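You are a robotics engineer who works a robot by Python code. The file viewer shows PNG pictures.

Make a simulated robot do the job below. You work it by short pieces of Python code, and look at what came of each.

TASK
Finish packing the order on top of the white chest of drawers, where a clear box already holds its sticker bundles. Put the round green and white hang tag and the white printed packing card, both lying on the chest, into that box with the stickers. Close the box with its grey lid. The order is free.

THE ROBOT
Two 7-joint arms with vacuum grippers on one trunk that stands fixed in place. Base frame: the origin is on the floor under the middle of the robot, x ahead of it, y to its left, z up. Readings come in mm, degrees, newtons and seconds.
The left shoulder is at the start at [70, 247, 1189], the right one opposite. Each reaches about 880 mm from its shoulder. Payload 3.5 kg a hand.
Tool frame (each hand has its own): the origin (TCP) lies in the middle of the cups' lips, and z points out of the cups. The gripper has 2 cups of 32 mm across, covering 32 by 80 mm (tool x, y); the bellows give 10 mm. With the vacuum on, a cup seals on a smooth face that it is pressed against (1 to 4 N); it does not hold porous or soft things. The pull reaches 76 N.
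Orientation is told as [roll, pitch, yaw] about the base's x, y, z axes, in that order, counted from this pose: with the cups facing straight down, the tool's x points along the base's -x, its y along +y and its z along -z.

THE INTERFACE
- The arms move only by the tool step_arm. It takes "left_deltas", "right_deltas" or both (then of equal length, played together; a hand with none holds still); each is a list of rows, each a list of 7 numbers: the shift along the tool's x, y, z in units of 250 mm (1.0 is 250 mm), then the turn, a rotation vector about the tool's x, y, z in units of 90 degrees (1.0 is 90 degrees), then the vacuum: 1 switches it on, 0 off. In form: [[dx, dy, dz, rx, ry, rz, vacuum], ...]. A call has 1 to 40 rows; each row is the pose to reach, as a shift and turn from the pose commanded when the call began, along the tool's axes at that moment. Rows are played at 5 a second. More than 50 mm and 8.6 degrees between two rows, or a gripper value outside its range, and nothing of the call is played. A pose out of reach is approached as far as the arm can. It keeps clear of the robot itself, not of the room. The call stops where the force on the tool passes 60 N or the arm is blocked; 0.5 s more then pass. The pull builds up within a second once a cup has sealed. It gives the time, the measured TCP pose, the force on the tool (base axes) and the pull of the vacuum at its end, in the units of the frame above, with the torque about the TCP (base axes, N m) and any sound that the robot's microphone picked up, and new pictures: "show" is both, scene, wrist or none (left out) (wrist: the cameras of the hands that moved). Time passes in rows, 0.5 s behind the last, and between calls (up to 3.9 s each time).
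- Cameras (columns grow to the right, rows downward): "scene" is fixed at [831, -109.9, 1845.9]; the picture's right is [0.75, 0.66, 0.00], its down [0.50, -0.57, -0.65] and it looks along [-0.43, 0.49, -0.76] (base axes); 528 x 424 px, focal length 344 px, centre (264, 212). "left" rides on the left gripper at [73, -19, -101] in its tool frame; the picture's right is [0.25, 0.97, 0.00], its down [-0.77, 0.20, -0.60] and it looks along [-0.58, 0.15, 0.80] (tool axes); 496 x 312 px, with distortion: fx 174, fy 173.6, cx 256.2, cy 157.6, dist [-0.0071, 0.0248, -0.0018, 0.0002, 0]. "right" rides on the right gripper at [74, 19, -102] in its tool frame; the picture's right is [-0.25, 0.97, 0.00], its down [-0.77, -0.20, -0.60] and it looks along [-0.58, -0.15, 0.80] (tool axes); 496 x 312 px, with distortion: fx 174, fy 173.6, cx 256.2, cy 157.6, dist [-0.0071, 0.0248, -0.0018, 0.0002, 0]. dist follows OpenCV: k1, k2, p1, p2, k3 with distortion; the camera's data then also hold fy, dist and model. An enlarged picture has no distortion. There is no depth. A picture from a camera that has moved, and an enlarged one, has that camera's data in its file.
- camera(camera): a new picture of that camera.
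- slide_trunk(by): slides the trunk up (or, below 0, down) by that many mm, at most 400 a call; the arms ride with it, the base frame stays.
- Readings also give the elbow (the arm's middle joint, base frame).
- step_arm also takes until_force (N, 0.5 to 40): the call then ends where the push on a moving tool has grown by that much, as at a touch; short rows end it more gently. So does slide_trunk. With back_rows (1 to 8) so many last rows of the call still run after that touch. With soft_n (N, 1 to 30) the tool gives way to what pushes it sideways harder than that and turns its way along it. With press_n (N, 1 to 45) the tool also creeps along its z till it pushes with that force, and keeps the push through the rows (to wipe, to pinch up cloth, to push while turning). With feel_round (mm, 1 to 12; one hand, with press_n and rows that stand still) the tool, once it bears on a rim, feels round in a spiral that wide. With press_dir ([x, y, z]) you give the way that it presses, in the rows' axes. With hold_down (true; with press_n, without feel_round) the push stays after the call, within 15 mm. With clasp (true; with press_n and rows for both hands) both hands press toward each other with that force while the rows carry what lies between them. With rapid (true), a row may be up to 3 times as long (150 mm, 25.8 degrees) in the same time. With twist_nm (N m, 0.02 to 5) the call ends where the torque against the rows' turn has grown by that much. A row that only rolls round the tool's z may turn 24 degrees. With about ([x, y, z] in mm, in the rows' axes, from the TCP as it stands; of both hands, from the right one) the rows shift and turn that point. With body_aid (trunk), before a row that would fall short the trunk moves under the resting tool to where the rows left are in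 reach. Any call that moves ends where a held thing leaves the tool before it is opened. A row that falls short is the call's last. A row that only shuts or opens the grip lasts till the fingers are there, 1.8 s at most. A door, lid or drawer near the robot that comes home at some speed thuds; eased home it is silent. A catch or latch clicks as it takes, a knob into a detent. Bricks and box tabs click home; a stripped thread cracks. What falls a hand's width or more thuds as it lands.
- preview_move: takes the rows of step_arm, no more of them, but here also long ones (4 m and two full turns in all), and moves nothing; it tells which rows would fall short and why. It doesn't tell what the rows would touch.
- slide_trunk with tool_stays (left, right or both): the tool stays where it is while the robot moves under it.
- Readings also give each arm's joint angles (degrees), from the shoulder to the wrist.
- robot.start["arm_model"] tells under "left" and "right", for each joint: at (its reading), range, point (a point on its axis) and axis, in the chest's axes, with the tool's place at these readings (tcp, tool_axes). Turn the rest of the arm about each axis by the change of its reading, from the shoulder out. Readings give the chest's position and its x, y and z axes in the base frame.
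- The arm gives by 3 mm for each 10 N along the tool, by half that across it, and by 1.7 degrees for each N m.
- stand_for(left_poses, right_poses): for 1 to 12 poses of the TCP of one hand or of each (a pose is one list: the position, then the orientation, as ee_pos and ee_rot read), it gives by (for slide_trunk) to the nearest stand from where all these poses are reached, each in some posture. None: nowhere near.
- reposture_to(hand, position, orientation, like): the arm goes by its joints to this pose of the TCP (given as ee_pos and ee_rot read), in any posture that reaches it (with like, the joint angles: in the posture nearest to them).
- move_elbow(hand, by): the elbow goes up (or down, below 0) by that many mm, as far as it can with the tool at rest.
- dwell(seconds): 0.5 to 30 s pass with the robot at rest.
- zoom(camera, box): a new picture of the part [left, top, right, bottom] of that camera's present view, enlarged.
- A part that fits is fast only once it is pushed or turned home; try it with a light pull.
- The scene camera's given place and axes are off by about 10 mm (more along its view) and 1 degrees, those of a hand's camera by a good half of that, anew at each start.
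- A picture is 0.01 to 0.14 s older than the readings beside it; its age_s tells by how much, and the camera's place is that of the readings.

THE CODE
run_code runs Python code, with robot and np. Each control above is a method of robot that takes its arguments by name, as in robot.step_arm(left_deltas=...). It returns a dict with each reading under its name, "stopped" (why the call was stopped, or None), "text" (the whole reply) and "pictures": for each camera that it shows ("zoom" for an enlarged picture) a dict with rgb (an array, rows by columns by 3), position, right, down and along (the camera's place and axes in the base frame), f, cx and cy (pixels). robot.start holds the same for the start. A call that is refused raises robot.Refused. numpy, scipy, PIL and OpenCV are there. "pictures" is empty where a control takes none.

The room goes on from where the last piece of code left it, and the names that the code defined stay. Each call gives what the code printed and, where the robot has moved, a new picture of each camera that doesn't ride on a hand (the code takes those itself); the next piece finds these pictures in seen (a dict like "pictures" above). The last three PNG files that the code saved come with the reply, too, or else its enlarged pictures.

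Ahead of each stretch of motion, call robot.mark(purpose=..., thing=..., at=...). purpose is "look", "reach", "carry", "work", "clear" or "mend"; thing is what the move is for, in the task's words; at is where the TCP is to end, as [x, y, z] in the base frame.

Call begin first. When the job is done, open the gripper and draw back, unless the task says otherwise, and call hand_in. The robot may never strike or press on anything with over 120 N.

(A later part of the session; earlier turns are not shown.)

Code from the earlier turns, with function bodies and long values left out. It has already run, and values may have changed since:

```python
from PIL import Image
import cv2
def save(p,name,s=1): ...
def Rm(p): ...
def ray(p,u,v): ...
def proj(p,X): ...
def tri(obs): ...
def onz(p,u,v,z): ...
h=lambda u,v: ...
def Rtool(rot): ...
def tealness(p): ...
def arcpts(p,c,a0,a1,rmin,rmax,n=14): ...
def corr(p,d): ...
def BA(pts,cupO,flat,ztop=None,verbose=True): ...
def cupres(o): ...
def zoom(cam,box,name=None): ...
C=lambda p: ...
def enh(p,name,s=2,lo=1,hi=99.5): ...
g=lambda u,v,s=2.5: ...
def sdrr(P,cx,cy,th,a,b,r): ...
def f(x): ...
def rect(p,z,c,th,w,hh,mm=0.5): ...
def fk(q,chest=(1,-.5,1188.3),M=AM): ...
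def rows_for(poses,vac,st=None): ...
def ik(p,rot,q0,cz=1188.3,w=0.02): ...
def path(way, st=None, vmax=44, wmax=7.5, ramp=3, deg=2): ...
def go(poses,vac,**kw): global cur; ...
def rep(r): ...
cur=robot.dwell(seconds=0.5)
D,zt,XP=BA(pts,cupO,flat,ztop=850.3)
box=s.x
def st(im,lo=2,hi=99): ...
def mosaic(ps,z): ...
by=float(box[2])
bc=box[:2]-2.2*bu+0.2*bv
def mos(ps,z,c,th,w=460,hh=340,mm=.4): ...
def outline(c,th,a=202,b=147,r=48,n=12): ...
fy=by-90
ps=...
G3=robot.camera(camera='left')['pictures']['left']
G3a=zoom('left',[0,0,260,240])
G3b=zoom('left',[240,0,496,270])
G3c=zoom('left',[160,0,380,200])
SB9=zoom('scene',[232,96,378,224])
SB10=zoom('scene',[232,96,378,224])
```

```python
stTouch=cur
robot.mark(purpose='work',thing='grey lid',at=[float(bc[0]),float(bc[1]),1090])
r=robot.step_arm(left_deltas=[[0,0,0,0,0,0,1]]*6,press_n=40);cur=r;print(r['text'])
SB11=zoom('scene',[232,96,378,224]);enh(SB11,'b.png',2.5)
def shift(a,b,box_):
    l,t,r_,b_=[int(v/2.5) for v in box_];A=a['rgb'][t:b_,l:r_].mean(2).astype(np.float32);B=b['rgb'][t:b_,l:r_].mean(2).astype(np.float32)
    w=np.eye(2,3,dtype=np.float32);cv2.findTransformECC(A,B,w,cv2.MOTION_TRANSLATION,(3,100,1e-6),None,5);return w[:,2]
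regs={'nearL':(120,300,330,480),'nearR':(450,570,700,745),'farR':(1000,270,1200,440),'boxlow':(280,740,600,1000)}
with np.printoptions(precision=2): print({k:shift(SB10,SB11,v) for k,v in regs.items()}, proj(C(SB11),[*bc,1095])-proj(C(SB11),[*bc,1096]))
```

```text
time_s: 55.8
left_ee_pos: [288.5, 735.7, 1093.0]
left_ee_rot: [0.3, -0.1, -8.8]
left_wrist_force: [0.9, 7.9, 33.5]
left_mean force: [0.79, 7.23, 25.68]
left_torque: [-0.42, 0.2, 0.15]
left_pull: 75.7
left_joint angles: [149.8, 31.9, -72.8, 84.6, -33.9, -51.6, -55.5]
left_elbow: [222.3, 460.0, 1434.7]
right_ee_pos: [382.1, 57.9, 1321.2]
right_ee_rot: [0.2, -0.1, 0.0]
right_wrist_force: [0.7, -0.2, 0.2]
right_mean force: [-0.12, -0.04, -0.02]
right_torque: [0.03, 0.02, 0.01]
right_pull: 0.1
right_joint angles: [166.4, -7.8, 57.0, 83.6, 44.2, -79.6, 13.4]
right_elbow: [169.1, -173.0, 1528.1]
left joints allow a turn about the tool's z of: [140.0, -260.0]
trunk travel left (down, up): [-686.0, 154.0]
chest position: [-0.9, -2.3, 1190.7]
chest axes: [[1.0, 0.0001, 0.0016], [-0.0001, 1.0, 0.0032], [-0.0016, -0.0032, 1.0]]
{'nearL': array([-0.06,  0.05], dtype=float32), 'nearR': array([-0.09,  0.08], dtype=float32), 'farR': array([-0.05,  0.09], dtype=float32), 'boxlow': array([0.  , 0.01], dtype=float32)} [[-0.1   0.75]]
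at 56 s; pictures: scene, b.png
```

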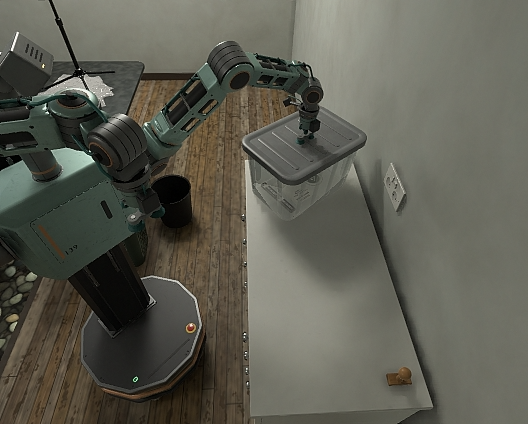

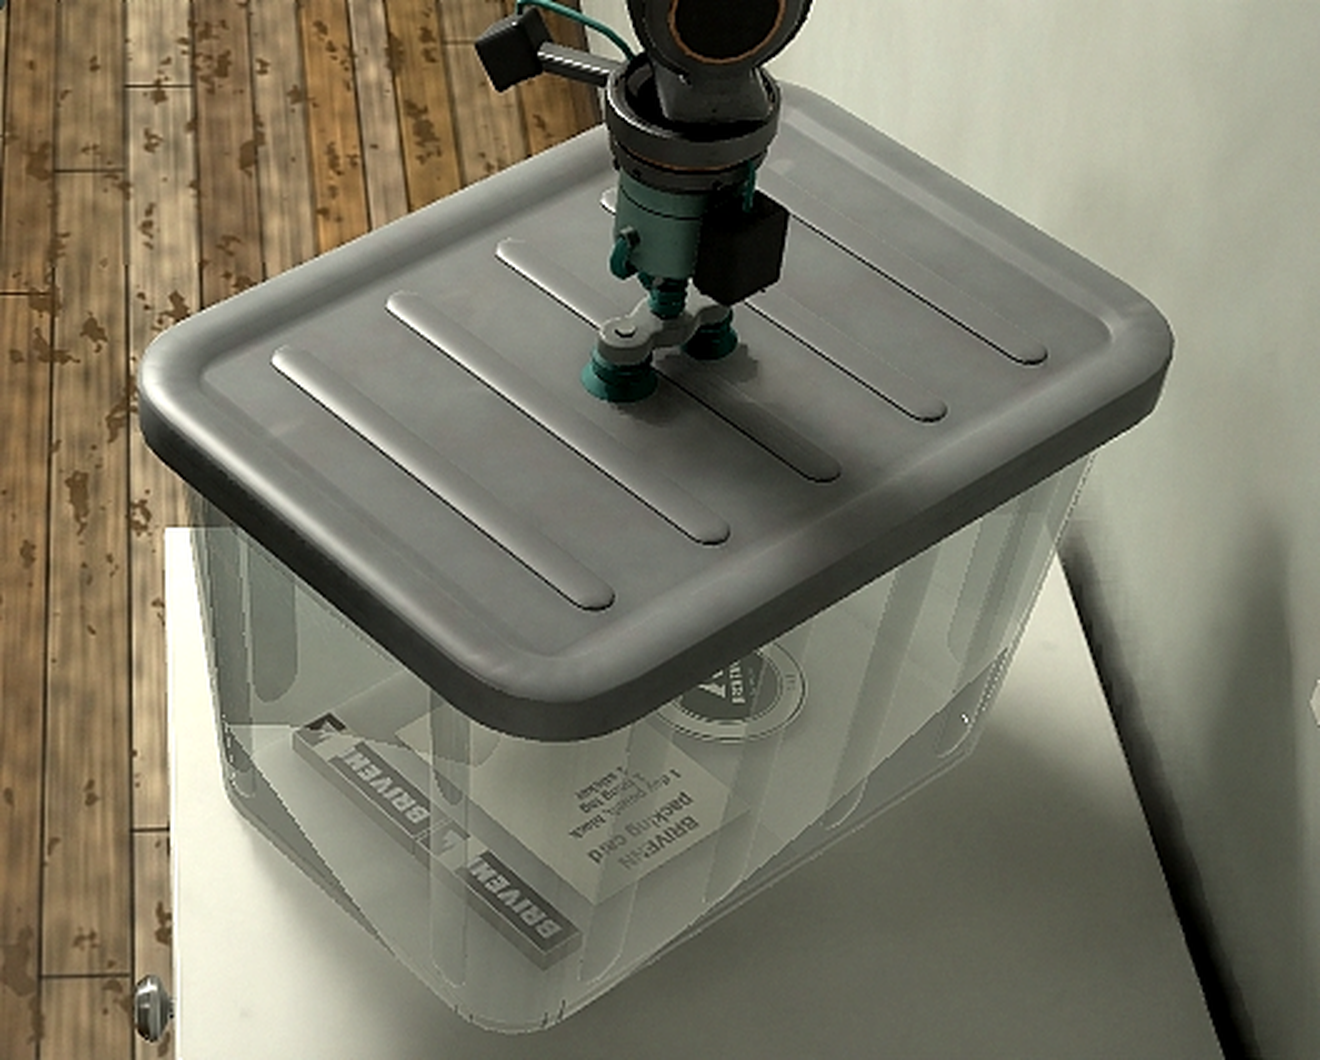

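```python
r=robot.step_arm(left_deltas=[[0,0,0,0,0,0,1]]*8,press_n=45);cur=r;rep(r)
SB12=zoom('scene',[232,96,378,224])
with np.printoptions(precision=2): print({k:shift(SB10,SB12,v) for k,v in regs.items()})
```

```text
{'stopped': None, 'time_s': 57.9, 'left_ee_pos': [286.1, 737.0, 1086.0], 'left_ee_rot': [0.4, -0.1, -8.8], 'left_wrist_force': [1.0, 9.4, 37.3], 'left_mean force': [1.25, 10.43, 37.75], 'left_torque': [-0.41, 0.11, 0.14], 'left_pull': 75.5, 'left_joint angles': [149.2, 32.3, -72.5, 84.8, -33.7, -50.7, -55.7], 'left_elbow': [221.8, 463.3, 1429.2], 'right_mean force': [0.11, -0.1, 0.09], 'chest position': [-2.1, -3.6, 1191.0]}
{'nearL': array([-0.11,  0.1 ], dtype=float32), 'nearR': array([-0.18,  0.11], dtype=float32), 'farR': array([-0.12,  0.12], dtype=float32), 'boxlow': array([-0.04,  0.07], dtype=float32)}
at 58 s; pictures: scene, 128_zoom.png
```

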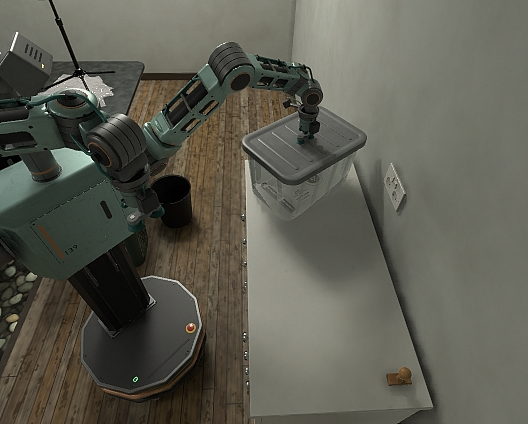

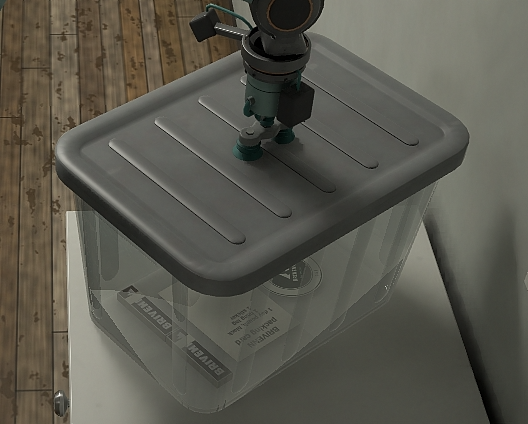

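```python
r=robot.step_arm(left_deltas=[[0,0,-z/250,0,0,0,1] for z in (4,9,14,18,21)]);cur=r;rep(r)
SB13=zoom('scene',[232,96,378,224])
with np.printoptions(precision=2): print({k:shift(SB10,SB13,v) for k,v in regs.items()})
```

```text
{'stopped': None, 'time_s': 59.3, 'left_ee_pos': [287.0, 736.0, 1087.0], 'left_ee_rot': [0.1, -0.1, -8.8], 'left_wrist_force': [-0.2, 0.4, -2.6], 'left_torque': [-0.06, -0.01, -0.04], 'left_pull': 75.4, 'left_joint angles': [149.7, 31.5, -73.0, 85.7, -33.9, -50.8, -55.8], 'left_elbow': [220.7, 456.5, 1434.7], 'chest position': [-0.7, -0.0, 1190.1]}
{'nearL': array([-0.06, -1.44], dtype=float32), 'nearR': array([-0.18, -1.49], dtype=float32), 'farR': array([ 0.09, -0.32], dtype=float32), 'boxlow': array([-0.07,  0.04], dtype=float32)}
at 59 s; pictures: scene, 131_zoom.png
```

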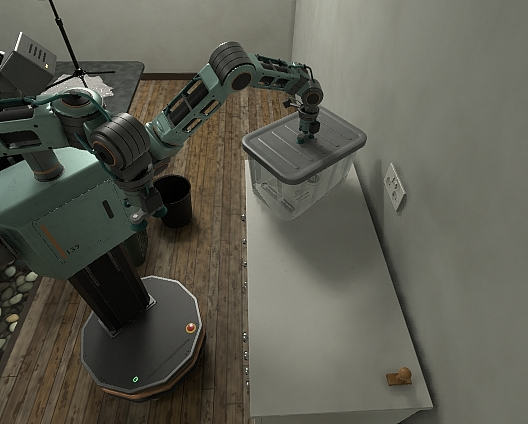

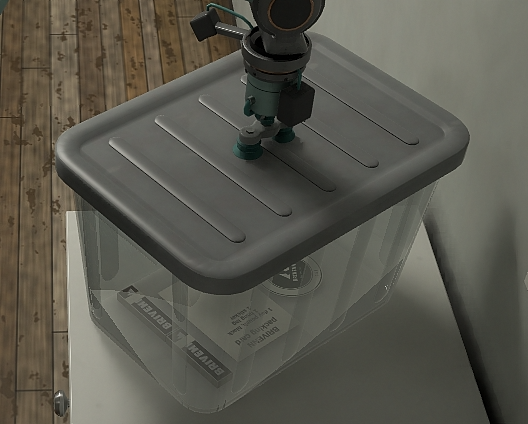

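```python
robot.mark(purpose='work',thing='grey lid',at=[float(bc[0]),float(bc[1]),1086])
r=go([([*bc,z],[0,0,fy]) for z in (1093,1101,1106,1106,1101,1094,1089)],1)
r=go([([*bc,z],[0,0,fy]) for z in (1085,1081,1077,1073,1069,1066,1063,1061,1061,1061)],1)
SB14=zoom('scene',[232,96,378,224])
with np.printoptions(precision=2): print({k:shift(SB10,SB14,v) for k,v in regs.items()})
print(r['text'][-400:])
```

```text
{'stopped': None, 'time_s': 61.1, 'left_ee_pos': [288.7, 736.6, 1089.5], 'left_ee_rot': [0.1, 0.0, -8.8], 'left_wrist_force': [-0.2, 1.1, -2.7], 'left_torque': [-0.02, 0.02, 0.01], 'left_pull': 75.4, 'left_joint angles': [149.9, 31.4, -73.1, 85.6, -34.0, -51.1, -55.8], 'left_elbow': [222.6, 457.8, 1436.4], 'chest position': [-0.5, 0.1, 1190.2]}
{'stopped': None, 'time_s': 63.1, 'left_ee_pos': [285.6, 734.8, 1085.5], 'left_ee_rot': [0.2, -0.2, -8.7], 'left_wrist_force': [4.4, 14.2, 44.6], 'left_mean force': [4.48, 14.25, 45.02], 'left_torque': [-0.37, 0.14, -0.07], 'left_pull': 75.7, 'left_joint angles': [149.0, 33.2, -72.3, 84.1, -33.8, -51.0, -55.6], 'left_elbow': [222.4, 466.8, 1428.3], 'right_mean force': [-0.25, 0.09, 0.11], 'chest position': [-2.2, -8.6, 1191.2]}
{'nearL': array([-0.97,  0.52], dtype=float32), 'nearR': array([-1.24,  0.19], dtype=float32), 'farR': array([-1.5 , -0.06], dtype=float32), 'boxlow': array([-0.15,  0.04], dtype=float32)}
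0.25, 0.09, 0.11]
right_torque: [0.0, 0.04, -0.01]
right_pull: 0.1
right_joint angles: [166.3, -8.3, 57.0, 83.1, 44.1, -79.8, 13.5]
right_elbow: [167.8, -170.0, 1524.3]
left joints allow a turn about the tool's z of: [140.0, -260.0]
trunk travel left (down, up): [-686.0, 154.0]
chest position: [-2.2, -8.6, 1191.2]
chest axes: [[1.0, 0.0002, 0.0015], [-0.0002, 1.0, 0.0071], [-0.0015, -0.0071, 1.0]]
at 63 s; pictures: scene, 135_zoom.png
```

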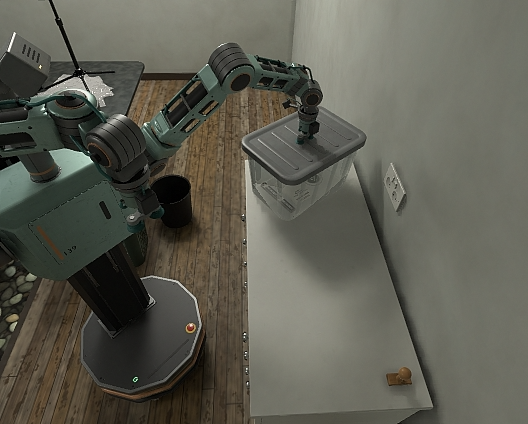

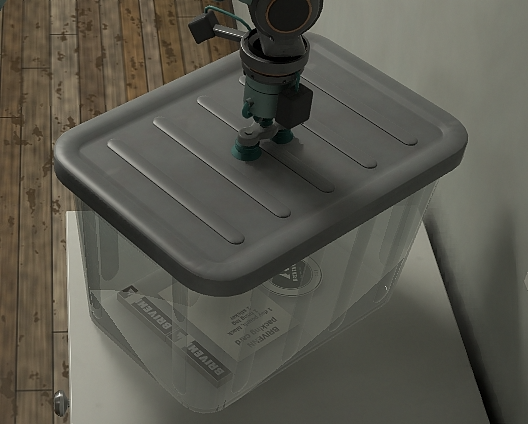

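```python
r=robot.step_arm(left_deltas=[[0,0,-z/250,0,0,0,1] for z in (4,9,14,19,23,25,26,26,26)]);cur=r;rep(r)
SB15=zoom('scene',[232,96,378,224])
with np.printoptions(precision=2): print({k:shift(SB10,SB15,v) for k,v in regs.items()})
```

```text
{'stopped': None, 'time_s': 65.0, 'left_ee_pos': [285.8, 735.5, 1085.5], 'left_ee_rot': [0.0, -0.2, -8.7], 'left_wrist_force': [2.2, -0.7, -3.7], 'left_mean force': [2.41, 0.27, -2.93], 'left_torque': [-0.01, -0.03, -0.01], 'left_pull': 75.2, 'left_joint angles': [149.8, 31.5, -73.3, 86.0, -34.0, -50.7, -55.9], 'left_elbow': [223.8, 459.7, 1434.9], 'right_mean force': [-0.17, 0.23, 0.04], 'chest position': [0.6, 0.4, 1190.5]}
{'nearL': array([-1.3 , -0.41], dtype=float32), 'nearR': array([-1.87, -0.83], dtype=float32), 'farR': array([-2.  , -0.41], dtype=float32), 'boxlow': array([-0.68, -0.25], dtype=float32)}
at 65 s; pictures: scene, 138_zoom.png
```

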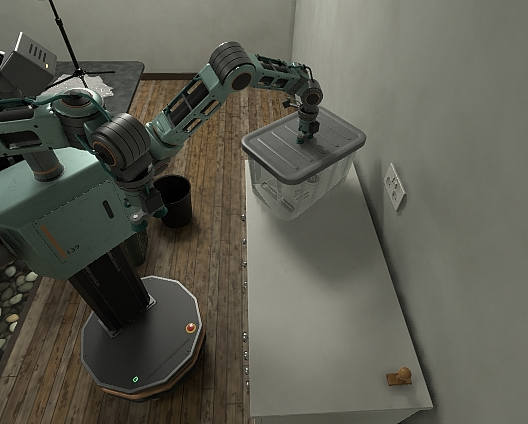

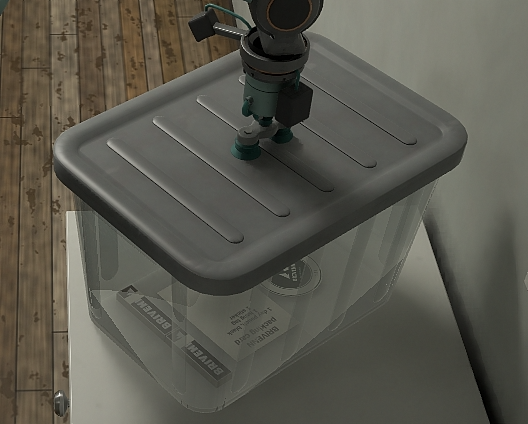

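```python
fin=np.array([286.9,735.7])
robot.mark(purpose='work',thing='grey lid',at=[float(fin[0]),float(fin[1]),1085])
r=go([([*fin,z],[0,0,fy]) for z in (1085,1083,1081)],1)
robot.mark(purpose='clear',thing='grey lid',at=[320,590,1270])
here=(np.array(cur['left_ee_pos']),np.array(cur['left_ee_rot']))
ps=[here]*3+[([*fin,z],[0,0,fy]) for z in (1090,1097,1106)]
ps+=path([[*fin,1220,0,0,fy],[320,590,1270,0,0,0]],st={'left_ee_pos':[*fin,1106],'left_ee_rot':[0,0,fy]})
print(robot.preview_move(left_deltas=rows_for(ps,0))['text'])
r=go(ps,0)
SB16=zoom('scene',[232,96,378,224]);enh(SB16,'a.png',2.5)
with np.printoptions(precision=2): print({k:shift(SB10,SB16,v) for k,v in regs.items()})
F1=robot.camera(camera='left')['pictures']['left'];enh(F1,'b.png',2)
ST1=zoom('scene',[375,350,430,400],'c.png')
```

```text
{'stopped': None, 'time_s': 65.9, 'left_ee_pos': [285.5, 735.2, 1084.8], 'left_ee_rot': [0.1, -0.1, -8.7], 'left_wrist_force': [0.0, 1.9, 5.1], 'left_torque': [0.1, -0.11, -0.01], 'left_pull': 75.5, 'left_joint angles': [149.5, 31.8, -73.0, 85.6, -33.9, -50.9, -55.7], 'left_elbow': [224.8, 458.6, 1435.7], 'chest position': [0.1, -0.8, 1190.0]}
every row is in reach
{'stopped': None, 'time_s': 69.5, 'left_ee_pos': [322.4, 590.1, 1267.0], 'left_ee_rot': [-0.2, 0.6, 0.3], 'left_wrist_force': [-0.4, -0.1, 0.6], 'left_torque': [0.01, 0.03, -0.04], 'left_pull': 0.0, 'left_joint angles': [165.8, 6.1, -66.4, 95.7, -32.1, -70.5, -35.3], 'left_elbow': [168.7, 314.0, 1529.9], 'chest position': [0.2, -0.5, 1190.0]}
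{'nearL': array([-0.37,  0.  ], dtype=float32), 'nearR': array([-0.45, -0.24], dtype=float32), 'farR': array([-0.81, -0.36], dtype=float32), 'boxlow': array([-0.68, -0.23], dtype=float32)}
at 70 s; pictures: scene, a.png, b.png, c.png
```

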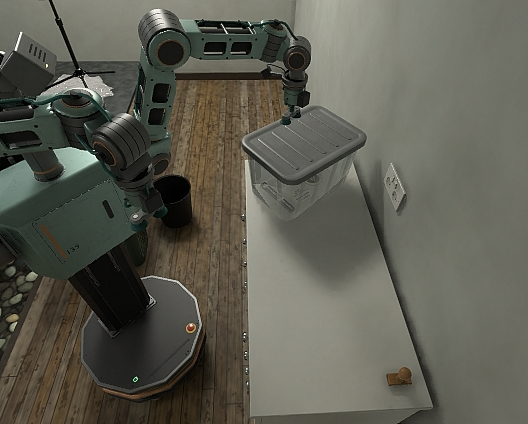

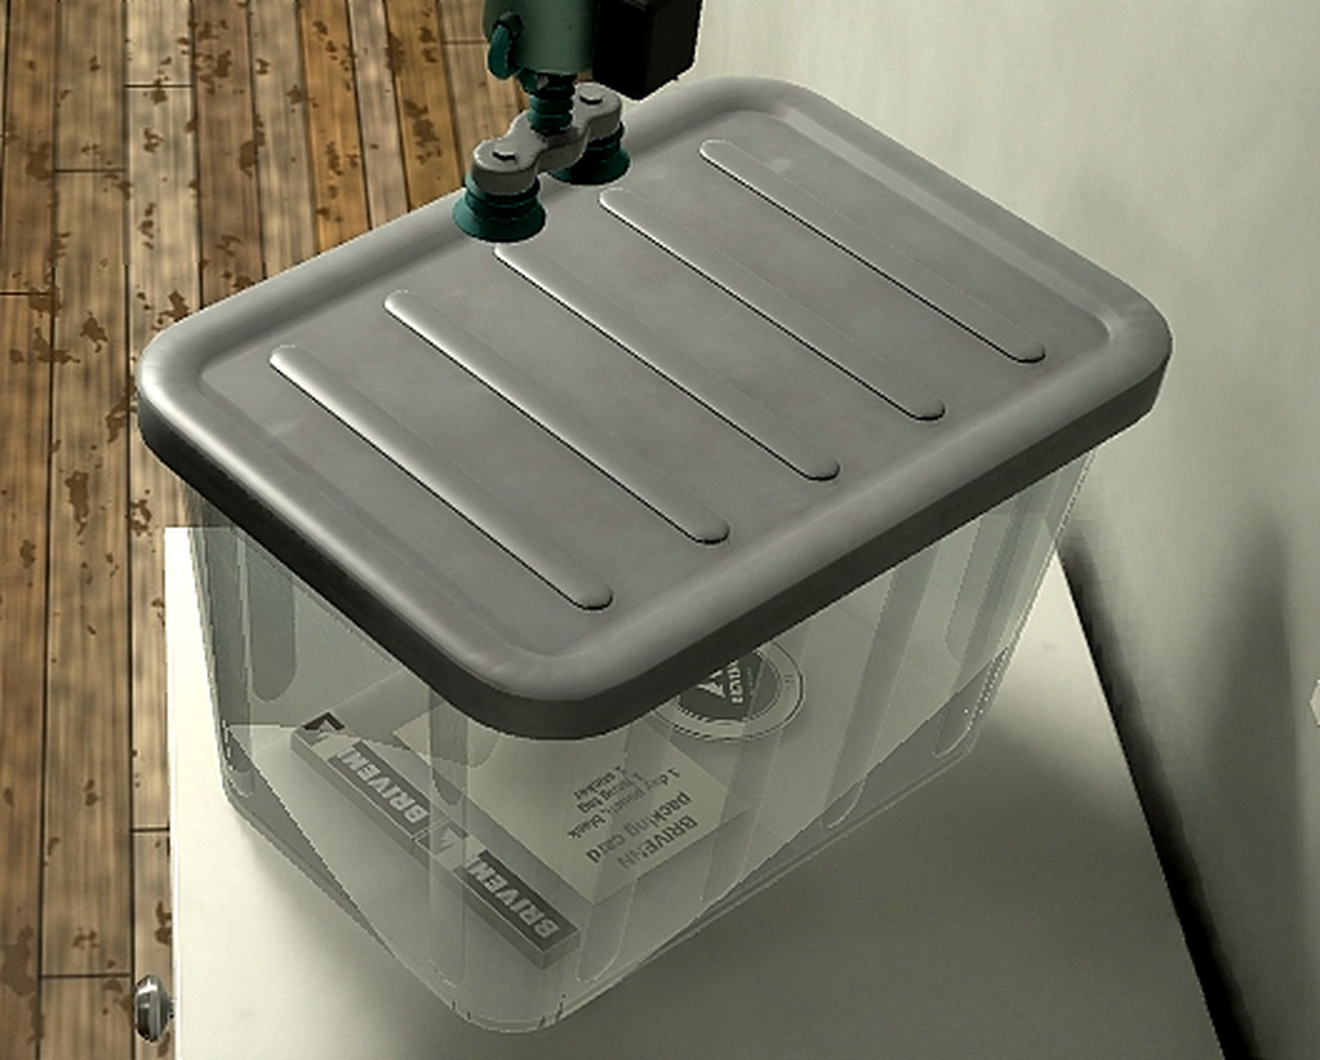

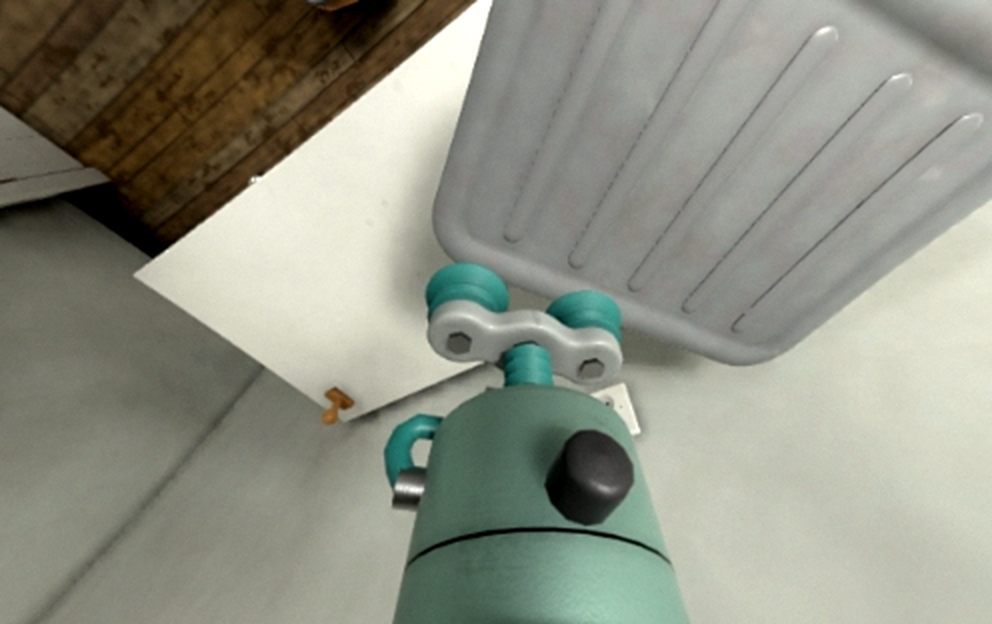

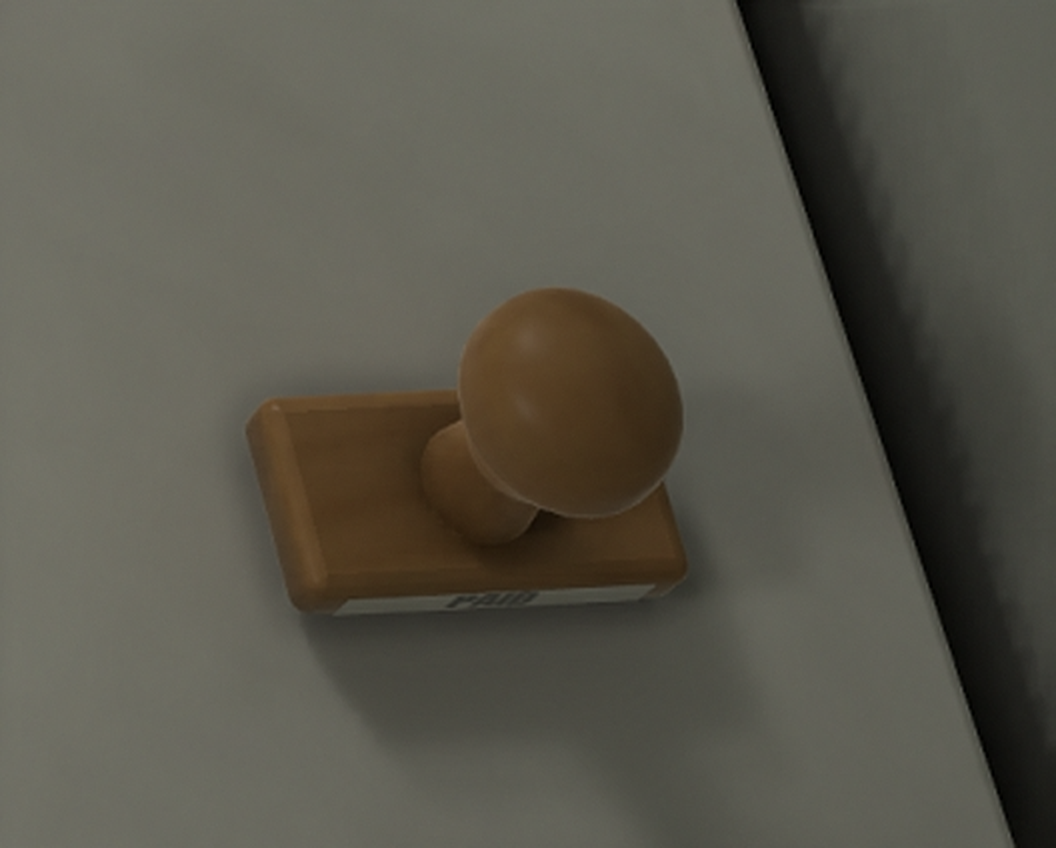

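Request:
hand_in()

```text
Handed in.
```

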